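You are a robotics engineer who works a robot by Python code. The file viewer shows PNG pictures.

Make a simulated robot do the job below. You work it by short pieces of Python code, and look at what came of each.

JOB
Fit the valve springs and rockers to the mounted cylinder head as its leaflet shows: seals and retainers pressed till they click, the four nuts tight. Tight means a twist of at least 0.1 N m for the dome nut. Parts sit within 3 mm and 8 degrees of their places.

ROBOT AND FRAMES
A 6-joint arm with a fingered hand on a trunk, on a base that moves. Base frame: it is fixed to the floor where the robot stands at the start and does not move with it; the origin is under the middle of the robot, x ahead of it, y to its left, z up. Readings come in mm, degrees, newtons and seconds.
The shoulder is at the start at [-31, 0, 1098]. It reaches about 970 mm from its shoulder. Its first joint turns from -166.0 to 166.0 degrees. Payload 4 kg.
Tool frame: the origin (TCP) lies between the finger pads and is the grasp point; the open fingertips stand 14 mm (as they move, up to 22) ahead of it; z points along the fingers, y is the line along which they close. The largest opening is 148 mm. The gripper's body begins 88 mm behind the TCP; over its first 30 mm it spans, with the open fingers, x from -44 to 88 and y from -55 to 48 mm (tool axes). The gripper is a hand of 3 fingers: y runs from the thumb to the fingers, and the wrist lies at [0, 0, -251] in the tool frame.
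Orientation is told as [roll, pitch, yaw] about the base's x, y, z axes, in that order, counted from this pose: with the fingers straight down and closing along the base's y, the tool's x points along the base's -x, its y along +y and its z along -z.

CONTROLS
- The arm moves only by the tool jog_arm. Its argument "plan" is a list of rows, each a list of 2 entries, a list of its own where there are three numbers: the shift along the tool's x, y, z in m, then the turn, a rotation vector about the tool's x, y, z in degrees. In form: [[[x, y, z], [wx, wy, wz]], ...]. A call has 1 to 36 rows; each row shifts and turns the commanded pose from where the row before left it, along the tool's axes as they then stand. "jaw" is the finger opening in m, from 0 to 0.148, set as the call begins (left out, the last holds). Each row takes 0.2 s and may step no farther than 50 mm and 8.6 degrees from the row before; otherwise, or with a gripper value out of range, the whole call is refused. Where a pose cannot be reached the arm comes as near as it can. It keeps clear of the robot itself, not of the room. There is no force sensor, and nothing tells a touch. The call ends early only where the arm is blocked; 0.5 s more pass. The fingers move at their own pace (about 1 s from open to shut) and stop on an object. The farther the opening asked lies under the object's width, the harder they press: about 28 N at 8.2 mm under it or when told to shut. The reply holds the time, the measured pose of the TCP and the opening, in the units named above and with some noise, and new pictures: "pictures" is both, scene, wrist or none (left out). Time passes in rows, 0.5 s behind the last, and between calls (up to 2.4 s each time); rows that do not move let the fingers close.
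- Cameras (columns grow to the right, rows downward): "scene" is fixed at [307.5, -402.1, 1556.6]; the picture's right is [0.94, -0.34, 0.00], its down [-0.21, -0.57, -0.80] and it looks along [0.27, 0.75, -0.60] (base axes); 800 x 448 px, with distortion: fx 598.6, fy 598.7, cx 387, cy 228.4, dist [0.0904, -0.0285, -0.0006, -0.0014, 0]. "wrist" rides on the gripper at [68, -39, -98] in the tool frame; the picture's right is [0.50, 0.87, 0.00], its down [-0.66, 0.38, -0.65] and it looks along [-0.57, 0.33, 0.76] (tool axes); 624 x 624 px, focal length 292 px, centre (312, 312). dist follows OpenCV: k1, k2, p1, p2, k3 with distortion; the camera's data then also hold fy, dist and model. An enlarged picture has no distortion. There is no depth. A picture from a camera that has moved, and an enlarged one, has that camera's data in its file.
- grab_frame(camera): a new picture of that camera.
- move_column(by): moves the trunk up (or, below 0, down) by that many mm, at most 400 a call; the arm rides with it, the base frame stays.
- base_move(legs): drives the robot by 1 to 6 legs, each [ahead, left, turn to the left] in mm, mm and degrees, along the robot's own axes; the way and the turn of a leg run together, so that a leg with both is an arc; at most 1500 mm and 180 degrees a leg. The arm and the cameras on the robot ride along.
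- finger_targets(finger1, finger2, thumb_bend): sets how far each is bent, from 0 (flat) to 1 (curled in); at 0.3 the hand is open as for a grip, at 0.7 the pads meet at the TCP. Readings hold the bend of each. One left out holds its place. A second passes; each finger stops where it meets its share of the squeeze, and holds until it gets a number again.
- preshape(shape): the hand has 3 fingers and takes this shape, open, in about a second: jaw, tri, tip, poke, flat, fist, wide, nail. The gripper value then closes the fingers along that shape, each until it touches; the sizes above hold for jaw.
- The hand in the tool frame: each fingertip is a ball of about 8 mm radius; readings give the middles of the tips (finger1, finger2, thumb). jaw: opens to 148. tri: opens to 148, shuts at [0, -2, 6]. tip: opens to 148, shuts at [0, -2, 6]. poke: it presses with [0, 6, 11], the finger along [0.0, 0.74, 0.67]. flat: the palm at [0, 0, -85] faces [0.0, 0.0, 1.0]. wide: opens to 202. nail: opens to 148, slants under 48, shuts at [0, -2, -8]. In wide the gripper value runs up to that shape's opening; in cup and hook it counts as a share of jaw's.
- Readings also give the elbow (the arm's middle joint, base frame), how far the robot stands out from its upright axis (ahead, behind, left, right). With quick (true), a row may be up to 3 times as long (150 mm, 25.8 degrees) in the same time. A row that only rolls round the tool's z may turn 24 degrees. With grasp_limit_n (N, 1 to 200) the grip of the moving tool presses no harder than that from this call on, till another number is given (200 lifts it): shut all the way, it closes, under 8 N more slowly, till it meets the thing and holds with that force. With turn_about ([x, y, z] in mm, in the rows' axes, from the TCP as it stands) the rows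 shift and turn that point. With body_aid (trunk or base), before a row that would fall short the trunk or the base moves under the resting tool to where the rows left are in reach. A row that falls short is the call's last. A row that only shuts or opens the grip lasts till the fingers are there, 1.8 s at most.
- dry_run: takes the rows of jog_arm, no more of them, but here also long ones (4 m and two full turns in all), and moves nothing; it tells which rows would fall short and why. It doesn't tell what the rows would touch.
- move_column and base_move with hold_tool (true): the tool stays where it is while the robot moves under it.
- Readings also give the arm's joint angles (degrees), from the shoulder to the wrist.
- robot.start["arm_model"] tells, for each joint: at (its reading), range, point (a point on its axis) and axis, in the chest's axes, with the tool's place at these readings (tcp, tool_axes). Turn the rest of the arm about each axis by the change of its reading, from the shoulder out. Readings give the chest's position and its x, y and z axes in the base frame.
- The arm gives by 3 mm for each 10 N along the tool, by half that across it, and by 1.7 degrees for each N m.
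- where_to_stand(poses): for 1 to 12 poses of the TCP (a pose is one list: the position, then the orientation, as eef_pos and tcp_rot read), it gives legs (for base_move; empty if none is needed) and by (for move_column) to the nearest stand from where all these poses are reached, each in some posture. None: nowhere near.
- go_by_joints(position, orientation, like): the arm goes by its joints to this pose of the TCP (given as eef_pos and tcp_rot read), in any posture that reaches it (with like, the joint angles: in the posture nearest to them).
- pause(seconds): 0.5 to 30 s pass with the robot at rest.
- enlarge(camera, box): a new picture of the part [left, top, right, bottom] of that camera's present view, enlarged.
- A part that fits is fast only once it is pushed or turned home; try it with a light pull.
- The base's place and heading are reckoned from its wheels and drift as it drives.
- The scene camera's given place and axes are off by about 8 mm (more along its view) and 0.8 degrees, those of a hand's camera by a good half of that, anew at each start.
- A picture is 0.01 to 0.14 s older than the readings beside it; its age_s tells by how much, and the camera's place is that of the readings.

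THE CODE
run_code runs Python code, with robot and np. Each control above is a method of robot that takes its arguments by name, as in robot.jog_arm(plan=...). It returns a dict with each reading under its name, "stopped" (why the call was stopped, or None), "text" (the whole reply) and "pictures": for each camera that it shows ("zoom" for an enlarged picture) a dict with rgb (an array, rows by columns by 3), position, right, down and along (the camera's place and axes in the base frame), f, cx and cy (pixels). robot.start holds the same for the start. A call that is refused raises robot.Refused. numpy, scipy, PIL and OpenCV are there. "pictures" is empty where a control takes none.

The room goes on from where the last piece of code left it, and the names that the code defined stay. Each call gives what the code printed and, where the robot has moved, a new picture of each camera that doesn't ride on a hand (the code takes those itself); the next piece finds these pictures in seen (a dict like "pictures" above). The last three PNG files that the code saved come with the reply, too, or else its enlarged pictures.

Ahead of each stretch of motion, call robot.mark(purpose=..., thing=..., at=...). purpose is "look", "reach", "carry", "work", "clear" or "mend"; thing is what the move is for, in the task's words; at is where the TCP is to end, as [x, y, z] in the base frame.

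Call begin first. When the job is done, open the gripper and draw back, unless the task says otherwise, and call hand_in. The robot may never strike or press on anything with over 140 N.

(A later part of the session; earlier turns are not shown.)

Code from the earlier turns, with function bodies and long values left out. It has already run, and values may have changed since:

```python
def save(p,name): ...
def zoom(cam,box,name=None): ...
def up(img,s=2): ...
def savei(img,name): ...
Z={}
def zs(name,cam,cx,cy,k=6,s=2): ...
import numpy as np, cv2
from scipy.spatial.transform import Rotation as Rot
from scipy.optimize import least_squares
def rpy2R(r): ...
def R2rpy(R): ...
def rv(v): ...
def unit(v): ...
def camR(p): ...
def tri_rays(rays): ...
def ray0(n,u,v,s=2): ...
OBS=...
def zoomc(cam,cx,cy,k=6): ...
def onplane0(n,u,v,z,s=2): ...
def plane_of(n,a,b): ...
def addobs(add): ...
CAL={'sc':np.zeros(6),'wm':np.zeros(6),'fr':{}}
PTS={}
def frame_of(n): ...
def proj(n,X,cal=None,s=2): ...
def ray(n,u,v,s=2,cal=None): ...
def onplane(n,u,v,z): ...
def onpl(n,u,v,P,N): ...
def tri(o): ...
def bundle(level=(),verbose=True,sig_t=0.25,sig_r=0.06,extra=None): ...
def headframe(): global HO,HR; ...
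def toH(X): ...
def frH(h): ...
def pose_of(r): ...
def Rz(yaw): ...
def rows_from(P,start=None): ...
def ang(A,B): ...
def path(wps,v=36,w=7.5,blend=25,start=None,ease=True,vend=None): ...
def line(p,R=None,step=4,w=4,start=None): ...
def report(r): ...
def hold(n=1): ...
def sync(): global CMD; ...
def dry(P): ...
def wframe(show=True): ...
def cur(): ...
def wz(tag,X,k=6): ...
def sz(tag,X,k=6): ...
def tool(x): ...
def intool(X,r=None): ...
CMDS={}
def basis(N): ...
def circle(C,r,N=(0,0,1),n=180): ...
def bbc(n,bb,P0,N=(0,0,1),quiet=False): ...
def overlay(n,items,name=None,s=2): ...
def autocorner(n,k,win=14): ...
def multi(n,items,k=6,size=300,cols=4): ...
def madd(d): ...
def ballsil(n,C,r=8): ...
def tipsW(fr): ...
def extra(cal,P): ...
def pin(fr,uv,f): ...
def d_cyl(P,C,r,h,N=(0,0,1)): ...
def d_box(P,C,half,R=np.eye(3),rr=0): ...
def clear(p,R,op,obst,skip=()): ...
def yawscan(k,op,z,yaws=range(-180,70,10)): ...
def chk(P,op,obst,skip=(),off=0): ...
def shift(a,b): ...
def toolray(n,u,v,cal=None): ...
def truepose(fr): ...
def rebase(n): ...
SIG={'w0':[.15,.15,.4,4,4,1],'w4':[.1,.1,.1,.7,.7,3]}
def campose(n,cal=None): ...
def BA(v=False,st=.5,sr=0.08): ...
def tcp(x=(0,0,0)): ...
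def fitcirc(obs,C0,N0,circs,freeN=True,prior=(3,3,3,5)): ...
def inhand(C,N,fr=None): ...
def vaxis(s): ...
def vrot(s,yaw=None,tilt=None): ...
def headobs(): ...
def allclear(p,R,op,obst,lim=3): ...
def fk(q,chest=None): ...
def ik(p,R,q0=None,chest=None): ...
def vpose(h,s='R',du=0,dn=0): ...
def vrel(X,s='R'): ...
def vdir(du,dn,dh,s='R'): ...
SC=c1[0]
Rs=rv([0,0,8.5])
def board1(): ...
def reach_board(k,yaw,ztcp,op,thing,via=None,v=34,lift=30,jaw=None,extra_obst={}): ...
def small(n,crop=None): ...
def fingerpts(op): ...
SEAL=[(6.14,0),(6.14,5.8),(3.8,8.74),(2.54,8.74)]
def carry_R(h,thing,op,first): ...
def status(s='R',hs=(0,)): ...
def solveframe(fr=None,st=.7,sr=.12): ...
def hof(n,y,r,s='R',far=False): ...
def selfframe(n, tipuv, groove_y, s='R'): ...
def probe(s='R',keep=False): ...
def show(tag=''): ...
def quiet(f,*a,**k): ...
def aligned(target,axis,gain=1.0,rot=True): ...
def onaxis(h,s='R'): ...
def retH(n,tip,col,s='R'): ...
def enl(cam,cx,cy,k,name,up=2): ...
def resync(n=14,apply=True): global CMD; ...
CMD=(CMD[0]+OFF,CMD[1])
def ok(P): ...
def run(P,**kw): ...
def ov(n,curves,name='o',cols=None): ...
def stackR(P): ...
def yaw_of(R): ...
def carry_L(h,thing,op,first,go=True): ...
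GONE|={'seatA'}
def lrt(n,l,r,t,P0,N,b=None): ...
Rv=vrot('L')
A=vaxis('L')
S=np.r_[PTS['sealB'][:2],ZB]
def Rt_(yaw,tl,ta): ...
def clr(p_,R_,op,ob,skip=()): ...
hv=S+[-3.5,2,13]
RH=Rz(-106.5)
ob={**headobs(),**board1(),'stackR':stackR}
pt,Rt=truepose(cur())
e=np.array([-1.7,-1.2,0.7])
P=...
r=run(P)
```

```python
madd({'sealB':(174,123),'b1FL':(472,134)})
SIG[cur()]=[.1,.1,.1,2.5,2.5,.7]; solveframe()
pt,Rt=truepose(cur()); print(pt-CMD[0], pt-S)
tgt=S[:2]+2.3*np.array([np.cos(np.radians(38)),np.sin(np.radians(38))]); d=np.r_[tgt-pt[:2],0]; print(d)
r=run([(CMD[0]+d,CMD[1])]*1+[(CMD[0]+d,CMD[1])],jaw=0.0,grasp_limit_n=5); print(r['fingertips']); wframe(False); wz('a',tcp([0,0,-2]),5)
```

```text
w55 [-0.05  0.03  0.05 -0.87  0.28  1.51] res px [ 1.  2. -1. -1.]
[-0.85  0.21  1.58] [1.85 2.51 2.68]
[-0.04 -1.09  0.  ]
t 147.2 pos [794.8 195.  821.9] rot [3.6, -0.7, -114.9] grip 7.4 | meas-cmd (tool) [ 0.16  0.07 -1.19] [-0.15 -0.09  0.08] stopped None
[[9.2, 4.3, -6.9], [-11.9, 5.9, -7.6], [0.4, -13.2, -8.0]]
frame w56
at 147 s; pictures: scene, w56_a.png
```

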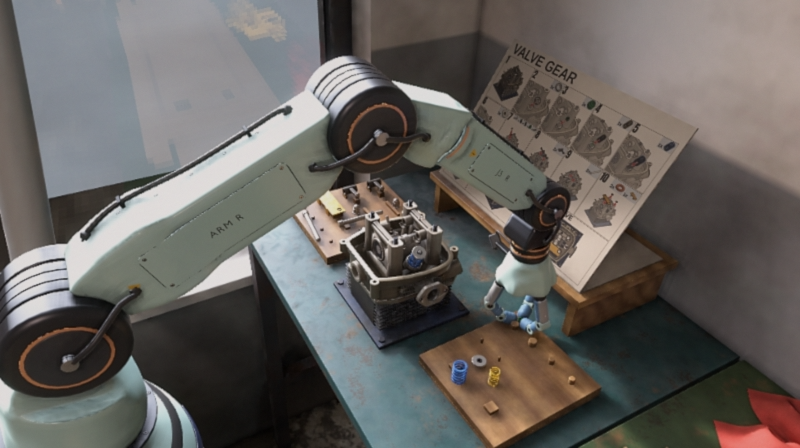

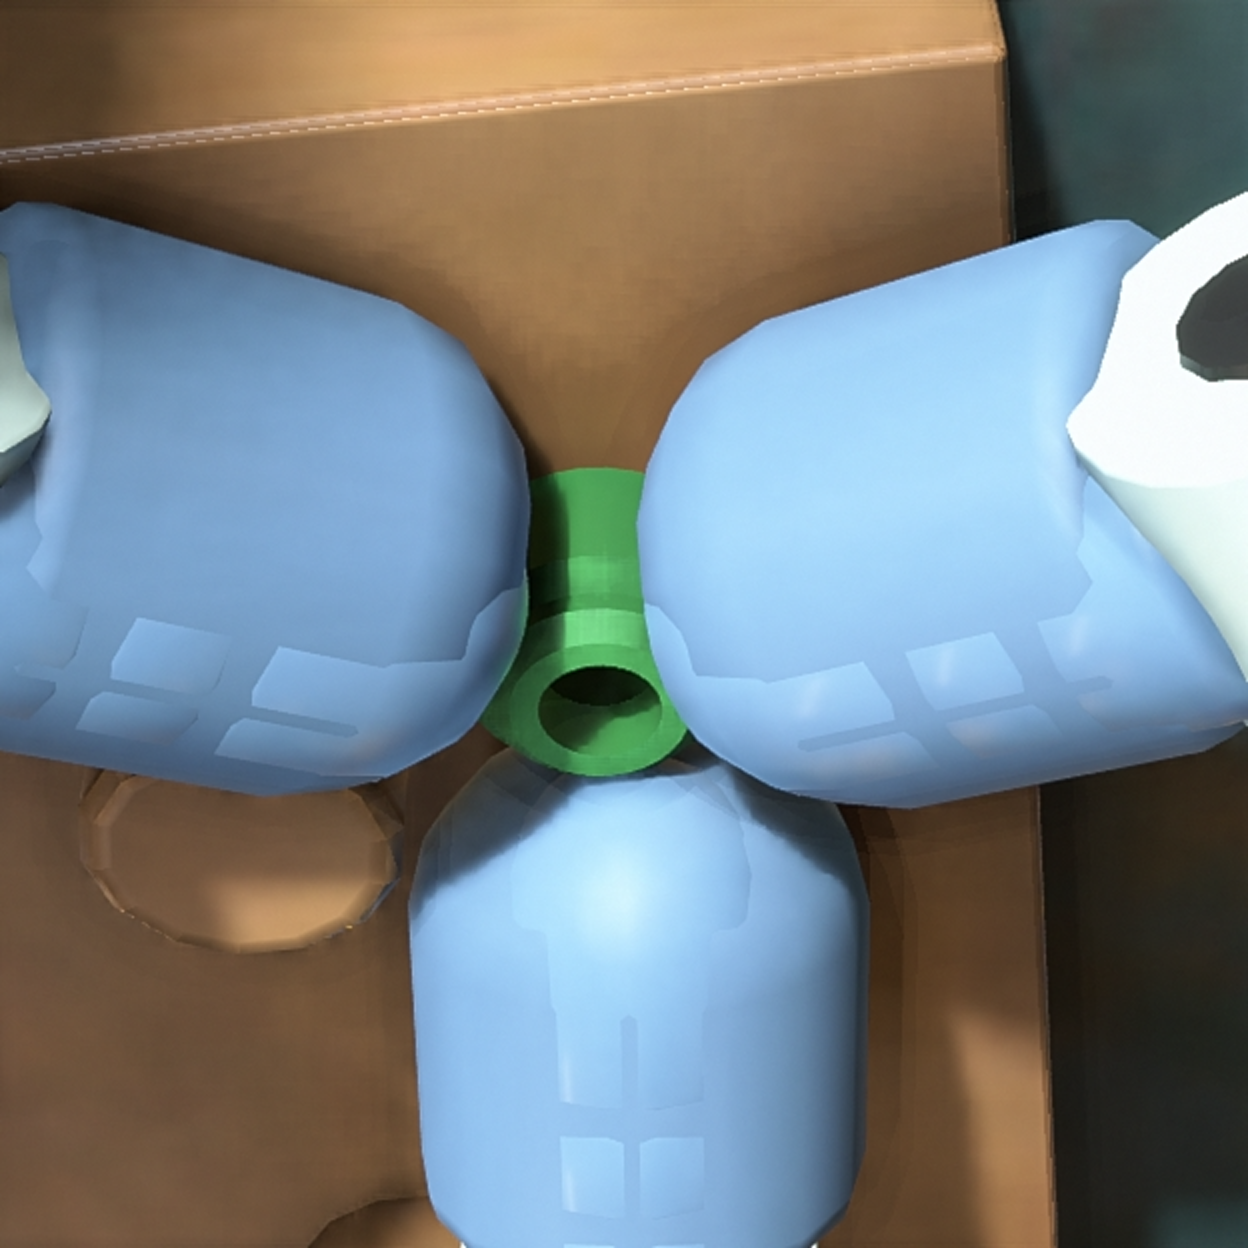

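```python
e=np.array([-.9,0.2,1.3]); GONE|={'sealB'}; ob={**headobs(),**board1(),'stackR':stackR}
P=[(S+[1.7,1.4,5.5]-e,Rt_(-114,4.5,140)),(S+[.5,1.8,10]-e,Rt_(-111,4,140)),(S+[-1.5,2,17]-e,Rt_(-108,2,140)),(S+[-4,2,26]-e,Rz(-107))]
print(chk(P,8,ob,off=e))
robot.mark(purpose='carry',thing='valve seal',at=P[-1][0].tolist())
r=run(P); print(r['fingertips']); wframe(False); wz('a',tcp([0,0,-2]),6)
```

```text
rows 4 least clearance (0.6, 'peg4:f2.0', 0)
0.6
t 148.5 pos [787.9 195.  845.4] rot [0.0, 0.1, -107.1] grip 6.7 | meas-cmd (tool) [-0.73 -0.89 -1.09] [-0.   0.1  0.1] stopped None
[[9.2, 4.9, -8.1], [-10.1, 6.0, -8.2], [-0.1, -11.7, -7.8]]
frame w57
at 148 s; pictures: scene, w57_a.png
```

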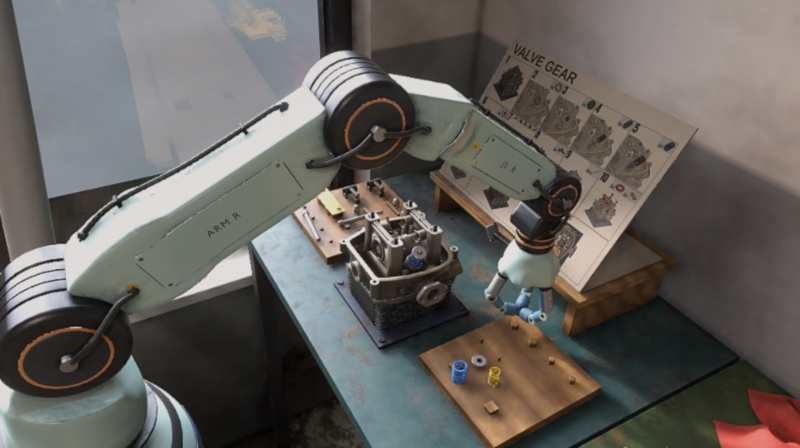

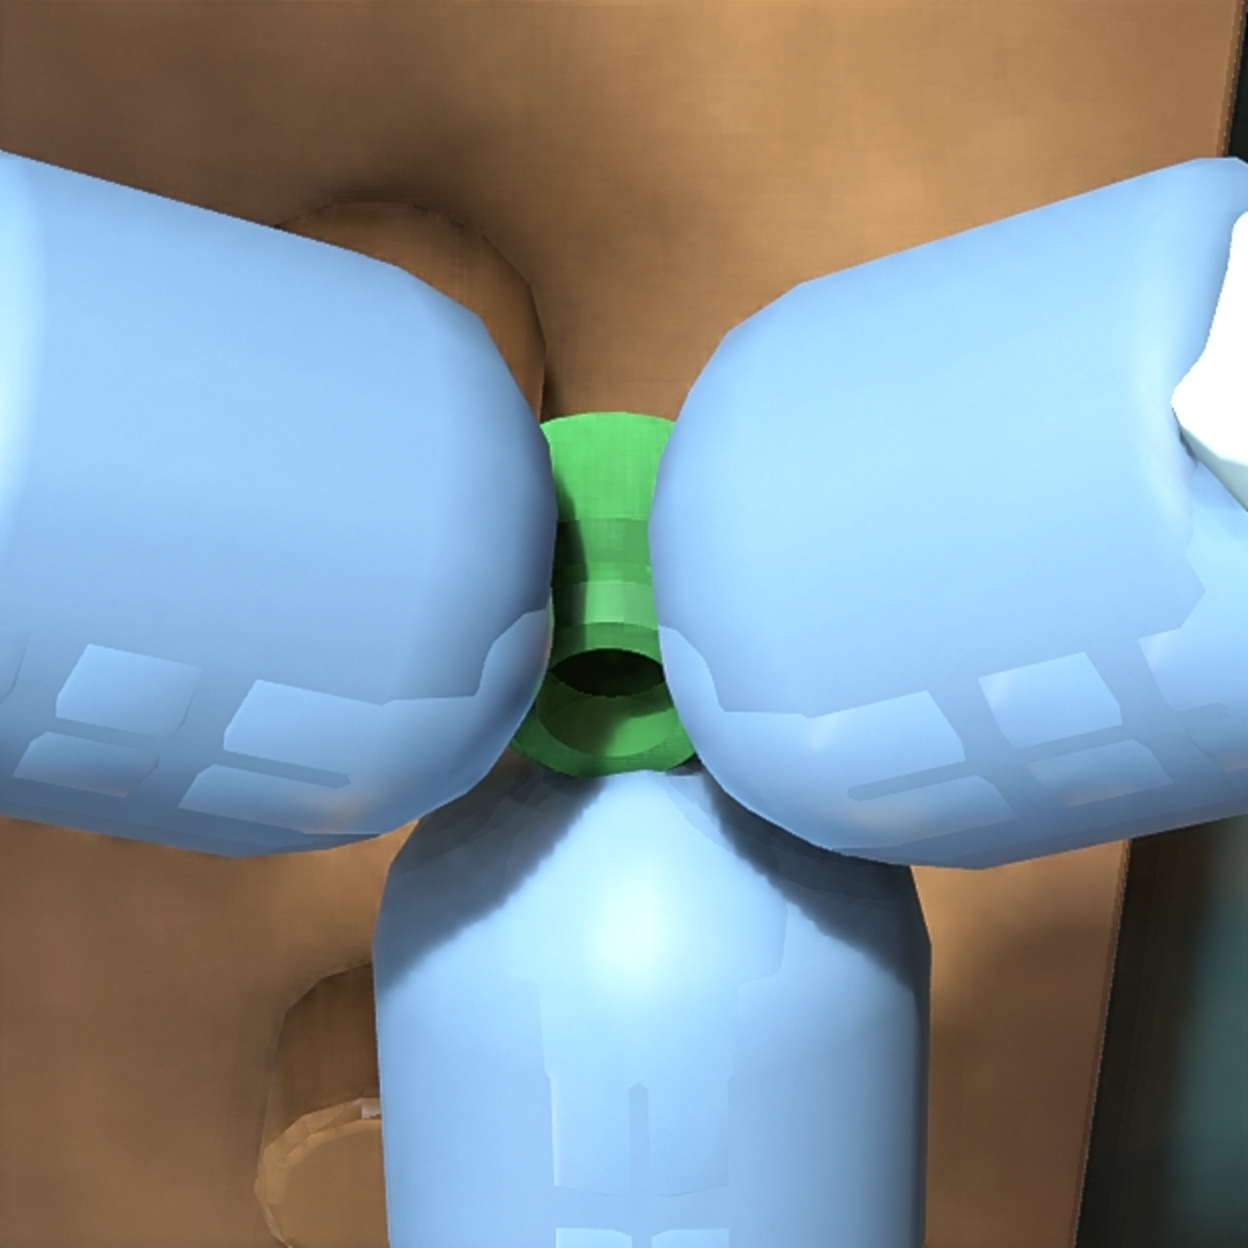

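```python
n='w57_a'
C,N=fitcirc([(n,0,(615,411)),(n,0,(545,423)),(n,0,(672,420)),(n,1,(610,518)),(n,2,(610,622)),(n,2,(600,780)),(n,2,(520,750)),(n,2,(690,758)),(n,3,(610,648)),(n,3,(610,759)),(n,3,(537,706)),(n,3,(555,670)),(n,3,(660,665))],tcp([-.8,.2,3.3]),np.array([0,0,1.]),SEAL,prior=(3,3,.7,5))
HC,HN=inhand(C,N)
ov(n,[circle(C+N*h,r_,N) for r_,h in SEAL])
g=vpose(47,'L')
P=path([(CMD[0]+[-18,3,55],Rz(-107)),(np.array([712,275,1010.]),vrot('L',-117,6)),(np.array([632,385,1018.]),vrot('L',-120,21)),(g+A*14,Rv),(g+A*5,Rv)],v=36,blend=22); P+=line(g,Rv,step=5,start=P[-1])
chk(P,8,ob)
```

```text
res px [ 1. -1.  1. -3.  1. -3.  2.  0.  2.  2.  0. -1.  0.] sd [0.22 0.14 0.28 0.46 0.99]
in hand [-1.05 -0.18  3.7 ] axis [-0.02  0.05 -1.  ] tilt 2.8
rows 14 least clearance (6.8, 'stand:f0.1', 0)
at 148 s; pictures: o.png
```

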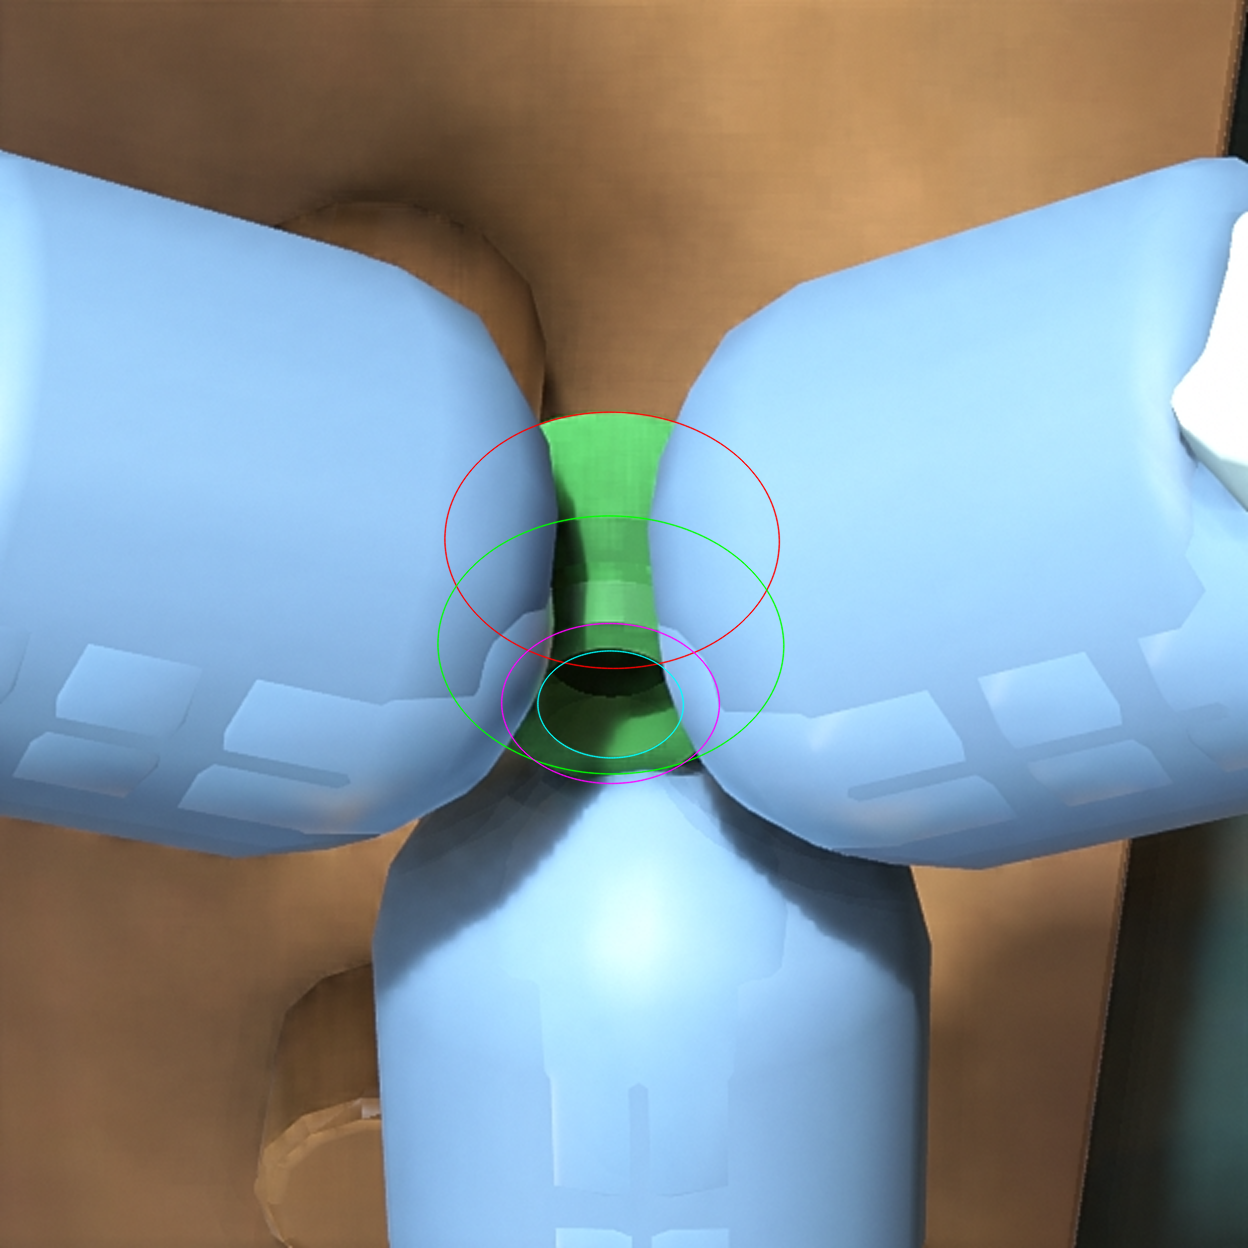

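```python
g=vpose(45,'L')
P=path([(CMD[0]+[-18,3,55],Rz(-107)),(np.array([712,275,1010.]),vrot('L',-117,6)),(np.array([632,385,1016.]),vrot('L',-120,21)),(g+A*16,Rv),(g+A*5,Rv)],v=36,blend=22); P+=line(g,Rv,step=5,start=P[-1])
chk(P,8,ob)
robot.mark(purpose='carry',thing='valve seal',at=vpose(8.6,'L').tolist())
r=run(P); print(r['fingertips']); wframe(False); wz('a',onaxis(36,'L'),5.5)
LM=['studNL','studFL','studNR','studFR','earNL','star','stemL']
multi('wrist',[(k,PTS[k]) for k in LM])
```

```text
rows 14 least clearance (6.8, 'stand:f0.1', 0)
t 151.6 pos [615.6 392.3 962. ] rot [12.8, -21.2, -114.1] grip 6.1 | meas-cmd (tool) [-1.38 -2.64  0.06] [0.23 0.08 0.09] stopped None
[[10.1, 5.2, -7.6], [-9.1, 5.8, -7.8], [-0.2, -11.4, -7.7]]
frame w58
at 152 s; pictures: scene, w58_a.png, multi.png
```

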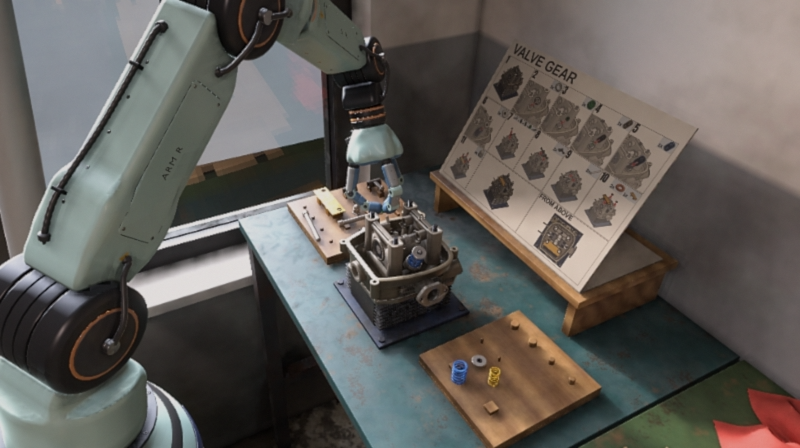

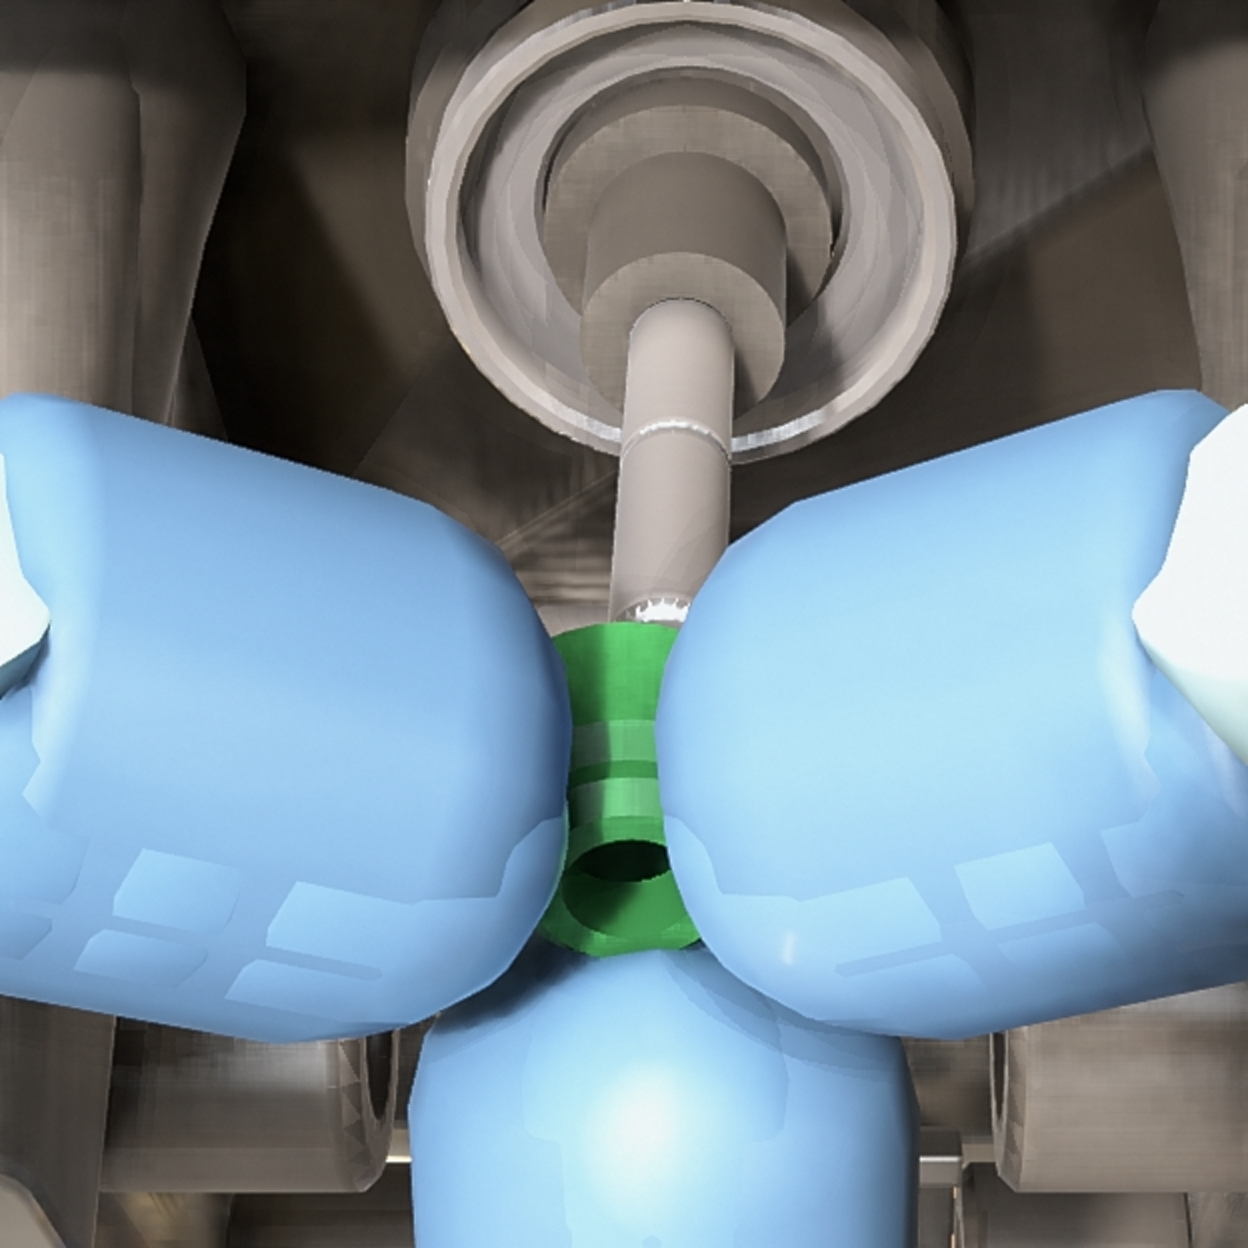

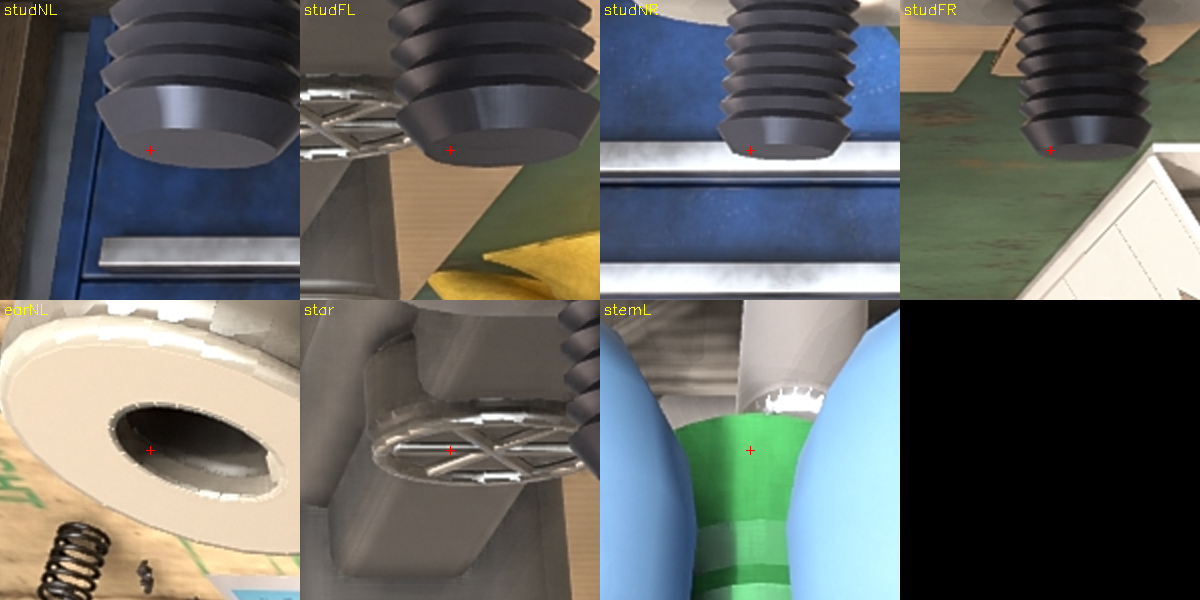

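```python
madd({'studNL':(199,147),'studFL':(502,147),'studNR':(784,151),'studFR':(1087,151),'star':(494,448),'earNL':(199,451)})
def solve(st=2,sr=.3):
    SIG[cur()]=[sr]*3+[st]*3; solveframe()
solve()
n='w58_a'; pt,Rt=truepose('w58')
C,N=fitcirc([(n,0,(625,622)),(n,0,(555,635)),(n,0,(678,628)),(n,1,(620,718)),(n,2,(625,816)),(n,2,(600,955)),(n,2,(548,932)),(n,2,(697,940)),(n,3,(628,840)),(n,3,(628,937)),(n,3,(561,890)),(n,3,(580,856)),(n,3,(668,848))],pt+Rt@HC,Rt@HN,SEAL,prior=(3,3,.5,3))
HC,HN=inhand(C,N); status('L',(0,8))
print('guide',vrel(lrt(n,581,786,252,PTS['guideL'],A)[0],'L'))
```

```text
w58 [ 0.09  0.02 -0.15 -1.51 -0.56  0.27] res px [ 2.  0.  1.  1.  0. -0. -0. -0. -1. -1. -2.  1.]
res px [-1. -0. -0. -1. -1. -2.  1.  0.  0. -0.  1. -0.  1.] sd [0.24 0.15 0.28 0.47 1.01]
in hand [-0.76  0.04  4.34] axis [-0.02  0.06 -1.  ] tilt 3.9
true-cmd [-1.88  0.23 -0.01] [0.11 0.05 0.13] stem [-0.11  0.08 38.27]
 part at 0 [-1.56  0.09 44.35]
 part at 8 [-1.2   0.51 52.33]
guide [-0.06  0.05 13.35]
at 152 s; pictures: none, as the robot has not moved
```

```python
def partrot(target,axis,frac,gain=1.,hh=0):
    pt,Rt=truepose(cur()); pc,Rc=CMDS[cur()]; c=np.cross(Rt@HN,axis); Q=Rot.from_rotvec(unit(c)*np.arcsin(np.linalg.norm(c))*frac).as_matrix()
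    return target-Q@Rt@(HC+HN*hh)-(pt-pc)*gain, Q@Rc
pa,Ra=partrot(onaxis(41+5,'L'),A,.6,hh=5)
pt,Rt=truepose(cur()); e=pt-CMD[0]
for h in (7.7,5): print(allclear(pa+e-A*(41-h),Ra,7,headobs(),4))
P=[(pa,Ra),(pa-A*4,Ra),(pa-A*7,Ra),(pa-A*10,Ra),(pa-A*15,Ra),(pa-A*20,Ra),(pa-A*24,Ra)]
r=run(P); print(r['fingertips']); wframe(False); wz('a',onaxis(24,'L'),5.5)
multi('wrist',[(k,PTS[k]) for k in LM])
```

```text
['cradleFL:f1.0 2.8', 'cradleNL:f1.0 2.4', 'rim:f2.0 -0.6']
['cradleFL:f1.0 2.7', 'cradleNL:f1.0 2.3', 'rim:f2.1 -1.9']
t 153.3 pos [619.2 382.7 942.9] rot [15.4, -22.2, -114.1] grip 9.8 | meas-cmd (tool) [-2.15 -0.94 -5.76] [-0.12 -0.06 -0.16] stopped None
[[8.1, 5.4, -9.9], [-10.3, 7.6, -9.1], [0.2, -10.6, -10.3]]
frame w59
at 153 s; pictures: scene, w59_a.png, multi.png
```

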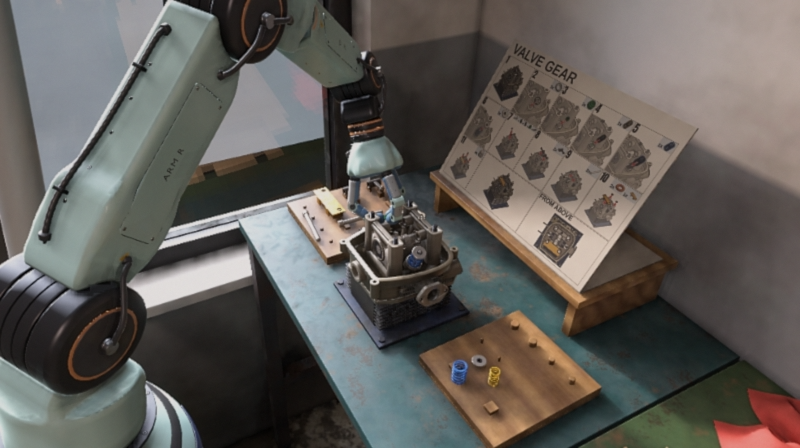

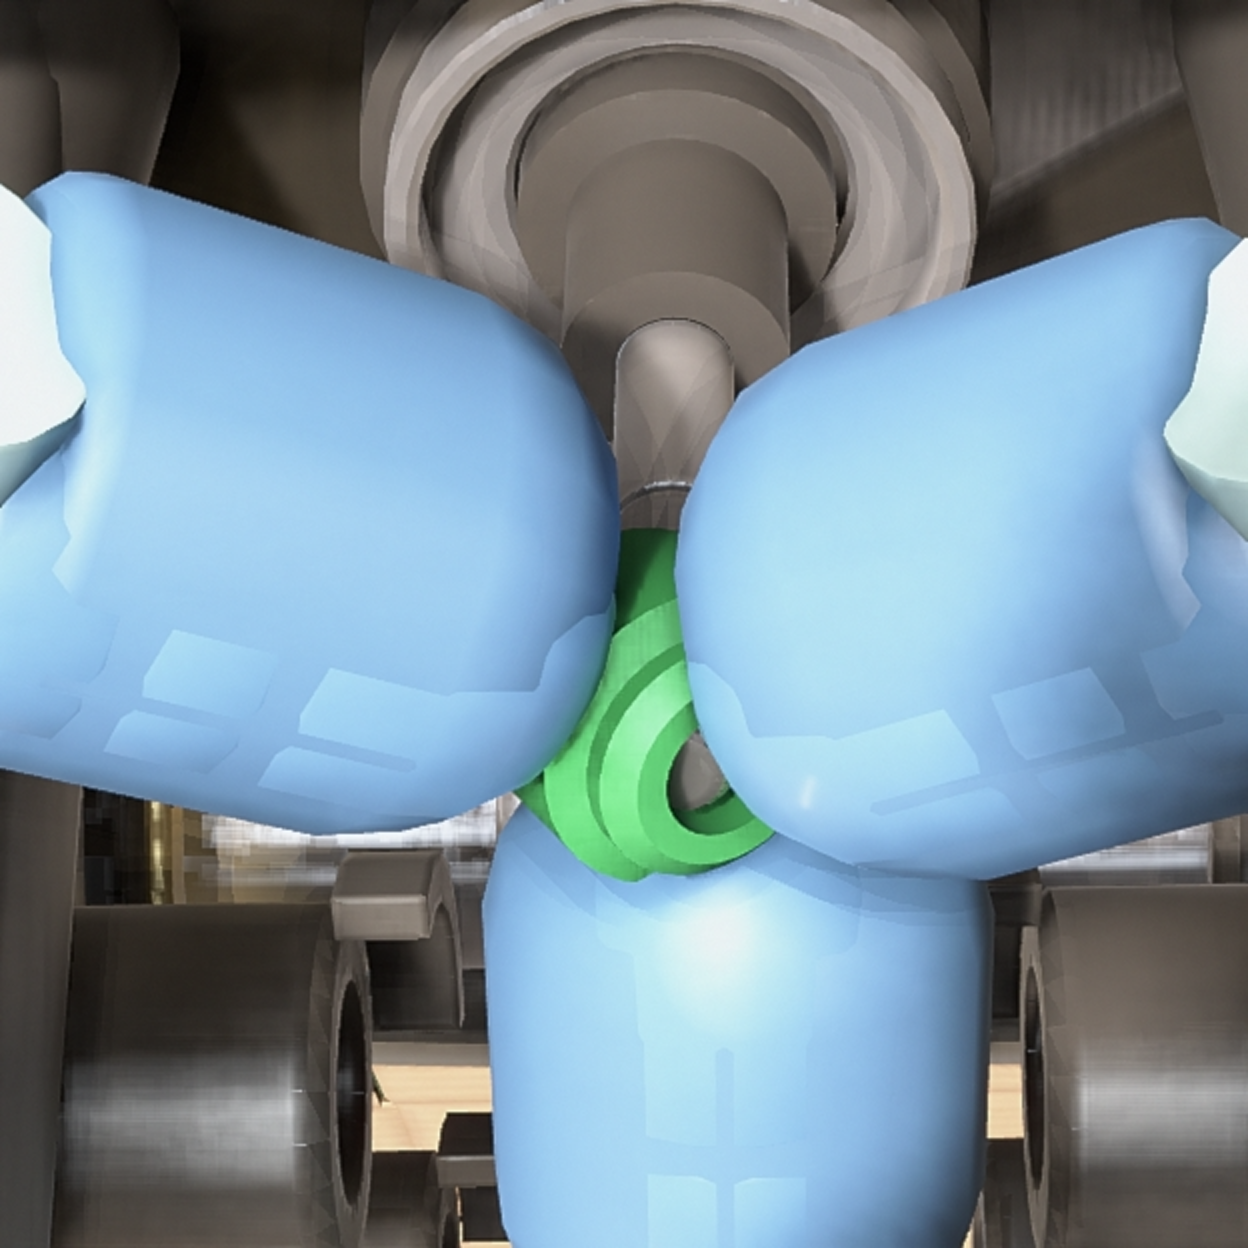

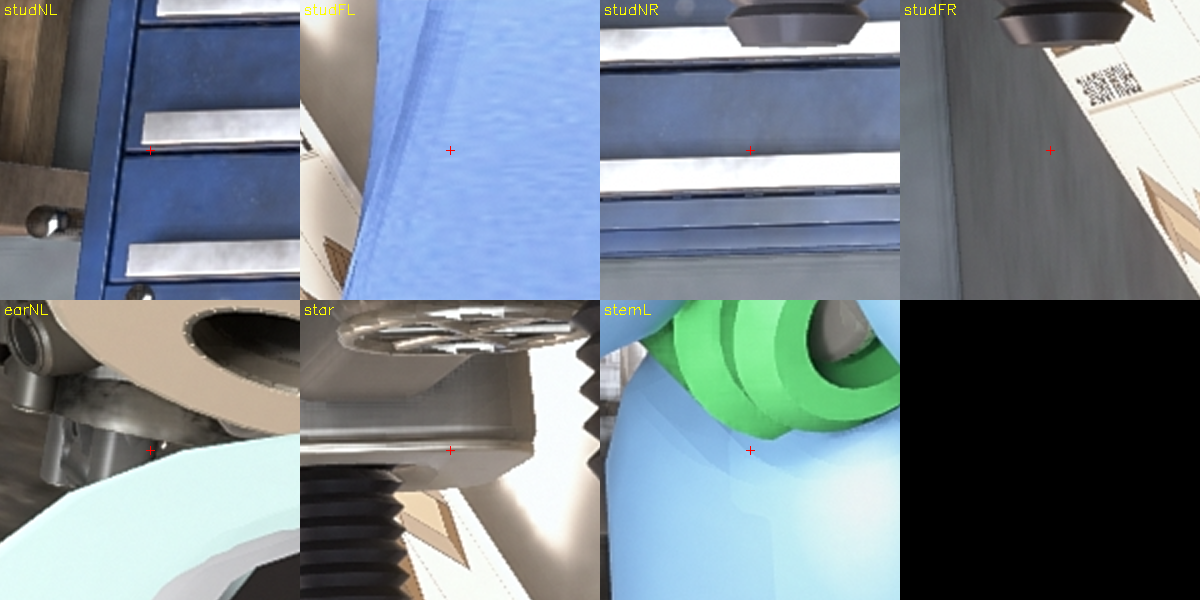

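```python
madd({'studNR':(797,46),'studFR':(1064,44),'star':(467,331)})
n='w59_a'
OBS.setdefault('guideL',{})
SIG[cur()]=[.2,.2,.2,6,6,6]
def solve2(extra_f,st=6,sr=.2):
    fr=cur(); L=[(n,k,uv) for k,o in OBS.items() if k in PTS for n,uv in o.items() if frame_of(n)==fr]; sg=np.array([sr]*3+[st]*3)
    def f(x):
        CAL['fr'][fr]=x
        return np.concatenate([(proj(n,PTS[k])-np.array(uv))/2 for n,k,uv in L]+[np.array(extra_f())/2,x/sg])
    s=least_squares(f,np.zeros(6),loss='soft_l1',f_scale=2); f(s.x); print(fr,s.x,'res',(s.fun[:-6]*2).round(0))
def ering(n,C,rad,N,l=None,r=None,t=None,b=None):
    q=proj(n,circle(C,rad,N,181)); return [a-b_ for a,b_ in zip([q[:,0].min(),q[:,0].max(),q[:,1].min(),q[:,1].max()],[l,r,t,b]) if b_ is not None]
solve2(lambda:ering(n,PTS['guideL'],4.87,A,560,791,271)+ering(n,PTS['stepL'],7.08,A,519,836,88))
del OBS['guideL']
pt,Rt=status('L')
C,N=fitcirc([(n,0,(650,527)),(n,0,(622,528)),(n,0,(520,797)),(n,1,(676,598)),(n,1,(615,633)),(n,1,(547,770)),(n,1,(560,835)),(n,1,(620,880)),(n,2,(690,702)),(n,2,(650,745)),(n,2,(637,800)),(n,2,(660,852)),(n,2,(700,864)),(n,2,(765,838)),(n,3,(697,728)),(n,3,(672,765)),(n,3,(668,800)),(n,3,(685,827)),(n,3,(715,835)),(n,3,(750,820))],onaxis(31,'L'),unit(A+vdir(.4,0,0,'L')),SEAL,prior=(3,3,1.5,15))
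inhand(C,N); print('seal bottom',vrel(C,'L'),'top',vrel(C+N*8.74,'L'),'axis',vrel(PTS['padL']+N,'L'),'tcp',vrel(pt,'L'))
ov(n,[circle(C+N*h,r_,N) for r_,h in SEAL]+[circle(PTS['stemL'],1.8,A)])
```

```text
w59 [-0.07 -0.1   0.15 -2.56  2.05  5.24] res [-1. -1.  1.  0.  0.  0.  1. -1. -4. -0. -0.  4.]
true-cmd [-1.86  0.16  5.88] [-0.16  0.   -0.1 ] stem [-0.11  0.08 38.27]
 part at 0 [-0.18 -0.07 22.89]
res px [ 0.  2.  0. -1. -0. -4. -1.  1. -0.  2.  0.  1.  0. -1.  2.  0.  0.  0.  1.  0.] sd [0.25 0.13 0.26 0.39 0.52]
in hand [-3.84 -0.39 -3.29] axis [ 0.4   0.37 -0.84] tilt 32.9
seal bottom [-2.31  2.12 30.54] top [ 2.02  0.47 37.95] axis [ 0.49 -0.19  0.85] tcp [ 0.04 -0.9  27.22]
at 153 s; pictures: o.png
```

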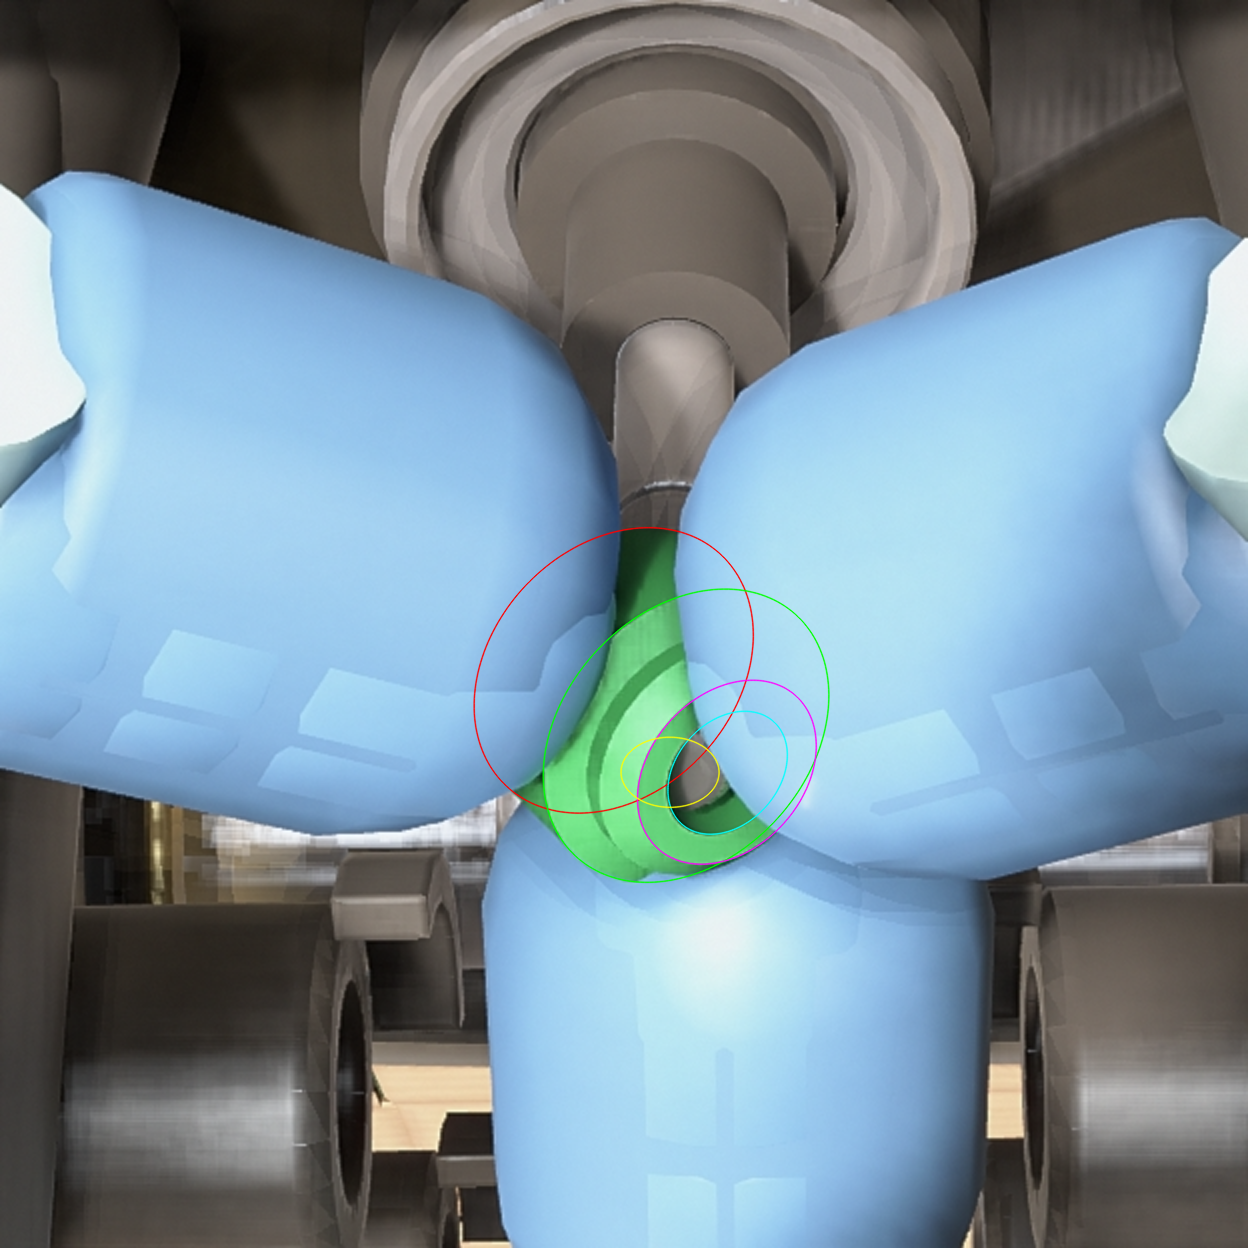

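```python
robot.mark(purpose='mend',thing='valve seal',at=(CMD[0]+A*7).tolist())
r=run(line(CMD[0]+A*7.2,CMD[1],step=2.4),grasp_limit_n=3); print(r['fingertips'])
wframe(False); wz('a',onaxis(30,'L'),5.5)
```

```text
t 154.2 pos [619.1 384.1 944.9] rot [15.2, -22.3, -114.1] grip 7.5 | meas-cmd (tool) [-1.65 -1.25 -0.98] [ 0.08 -0.16 -0.18] stopped None
[[8.1, 5.7, -8.0], [-9.3, 6.5, -9.5], [-0.1, -12.3, -9.5]]
frame w60
at 154 s; pictures: scene, w60_a.png
```

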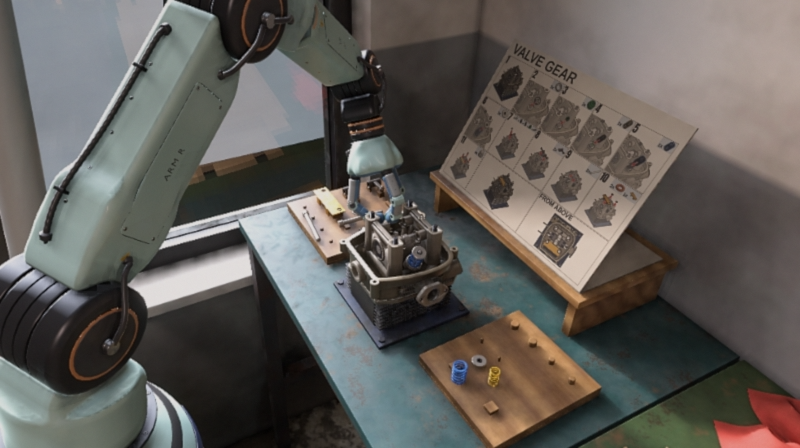

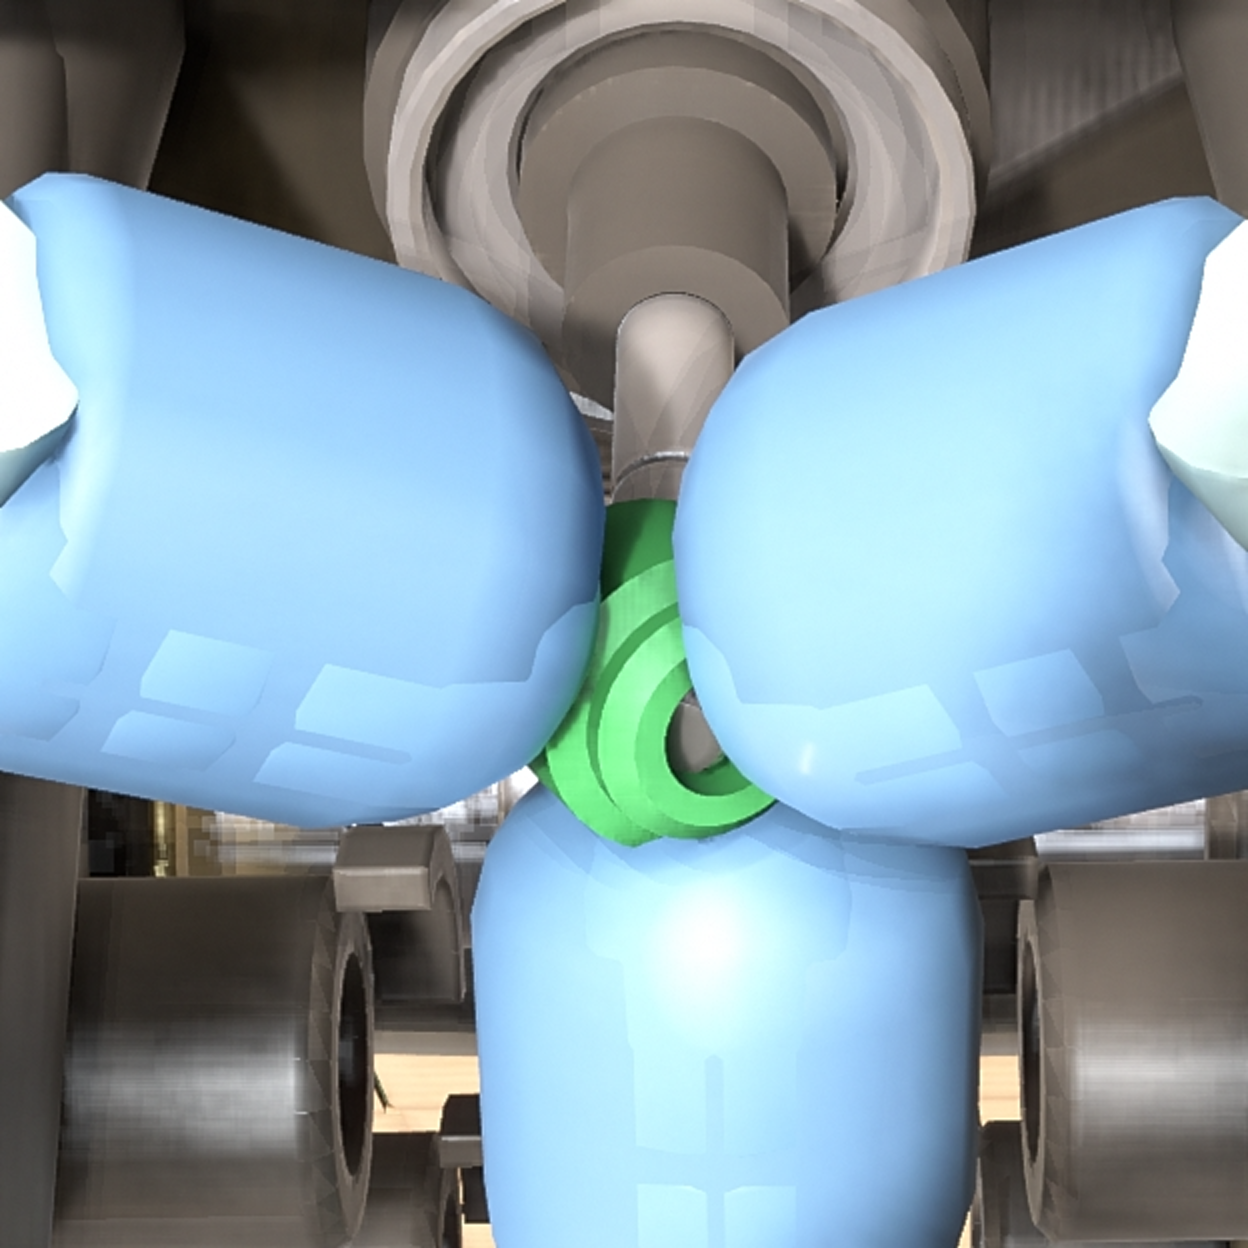

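```python
r=run(hold(2),jaw=0.016); print(r['fingertips'])
wframe(False); wz('a',onaxis(30,'L'),5.5)
multi('wrist',[(k,PTS[k]) for k in LM])
```

```text
t 155.3 pos [618.9 384.5 943.7] rot [15.2, -22.4, -114.1] grip 15.8 | meas-cmd (tool) [-0.94 -1.85 -0.1 ] [ 0.08 -0.25 -0.21] stopped None
[[12.5, 6.8, -8.1], [-14.0, 7.7, -8.3], [0.2, -15.7, -9.3]]
frame w61
at 155 s; pictures: scene, w61_a.png, multi.png
```

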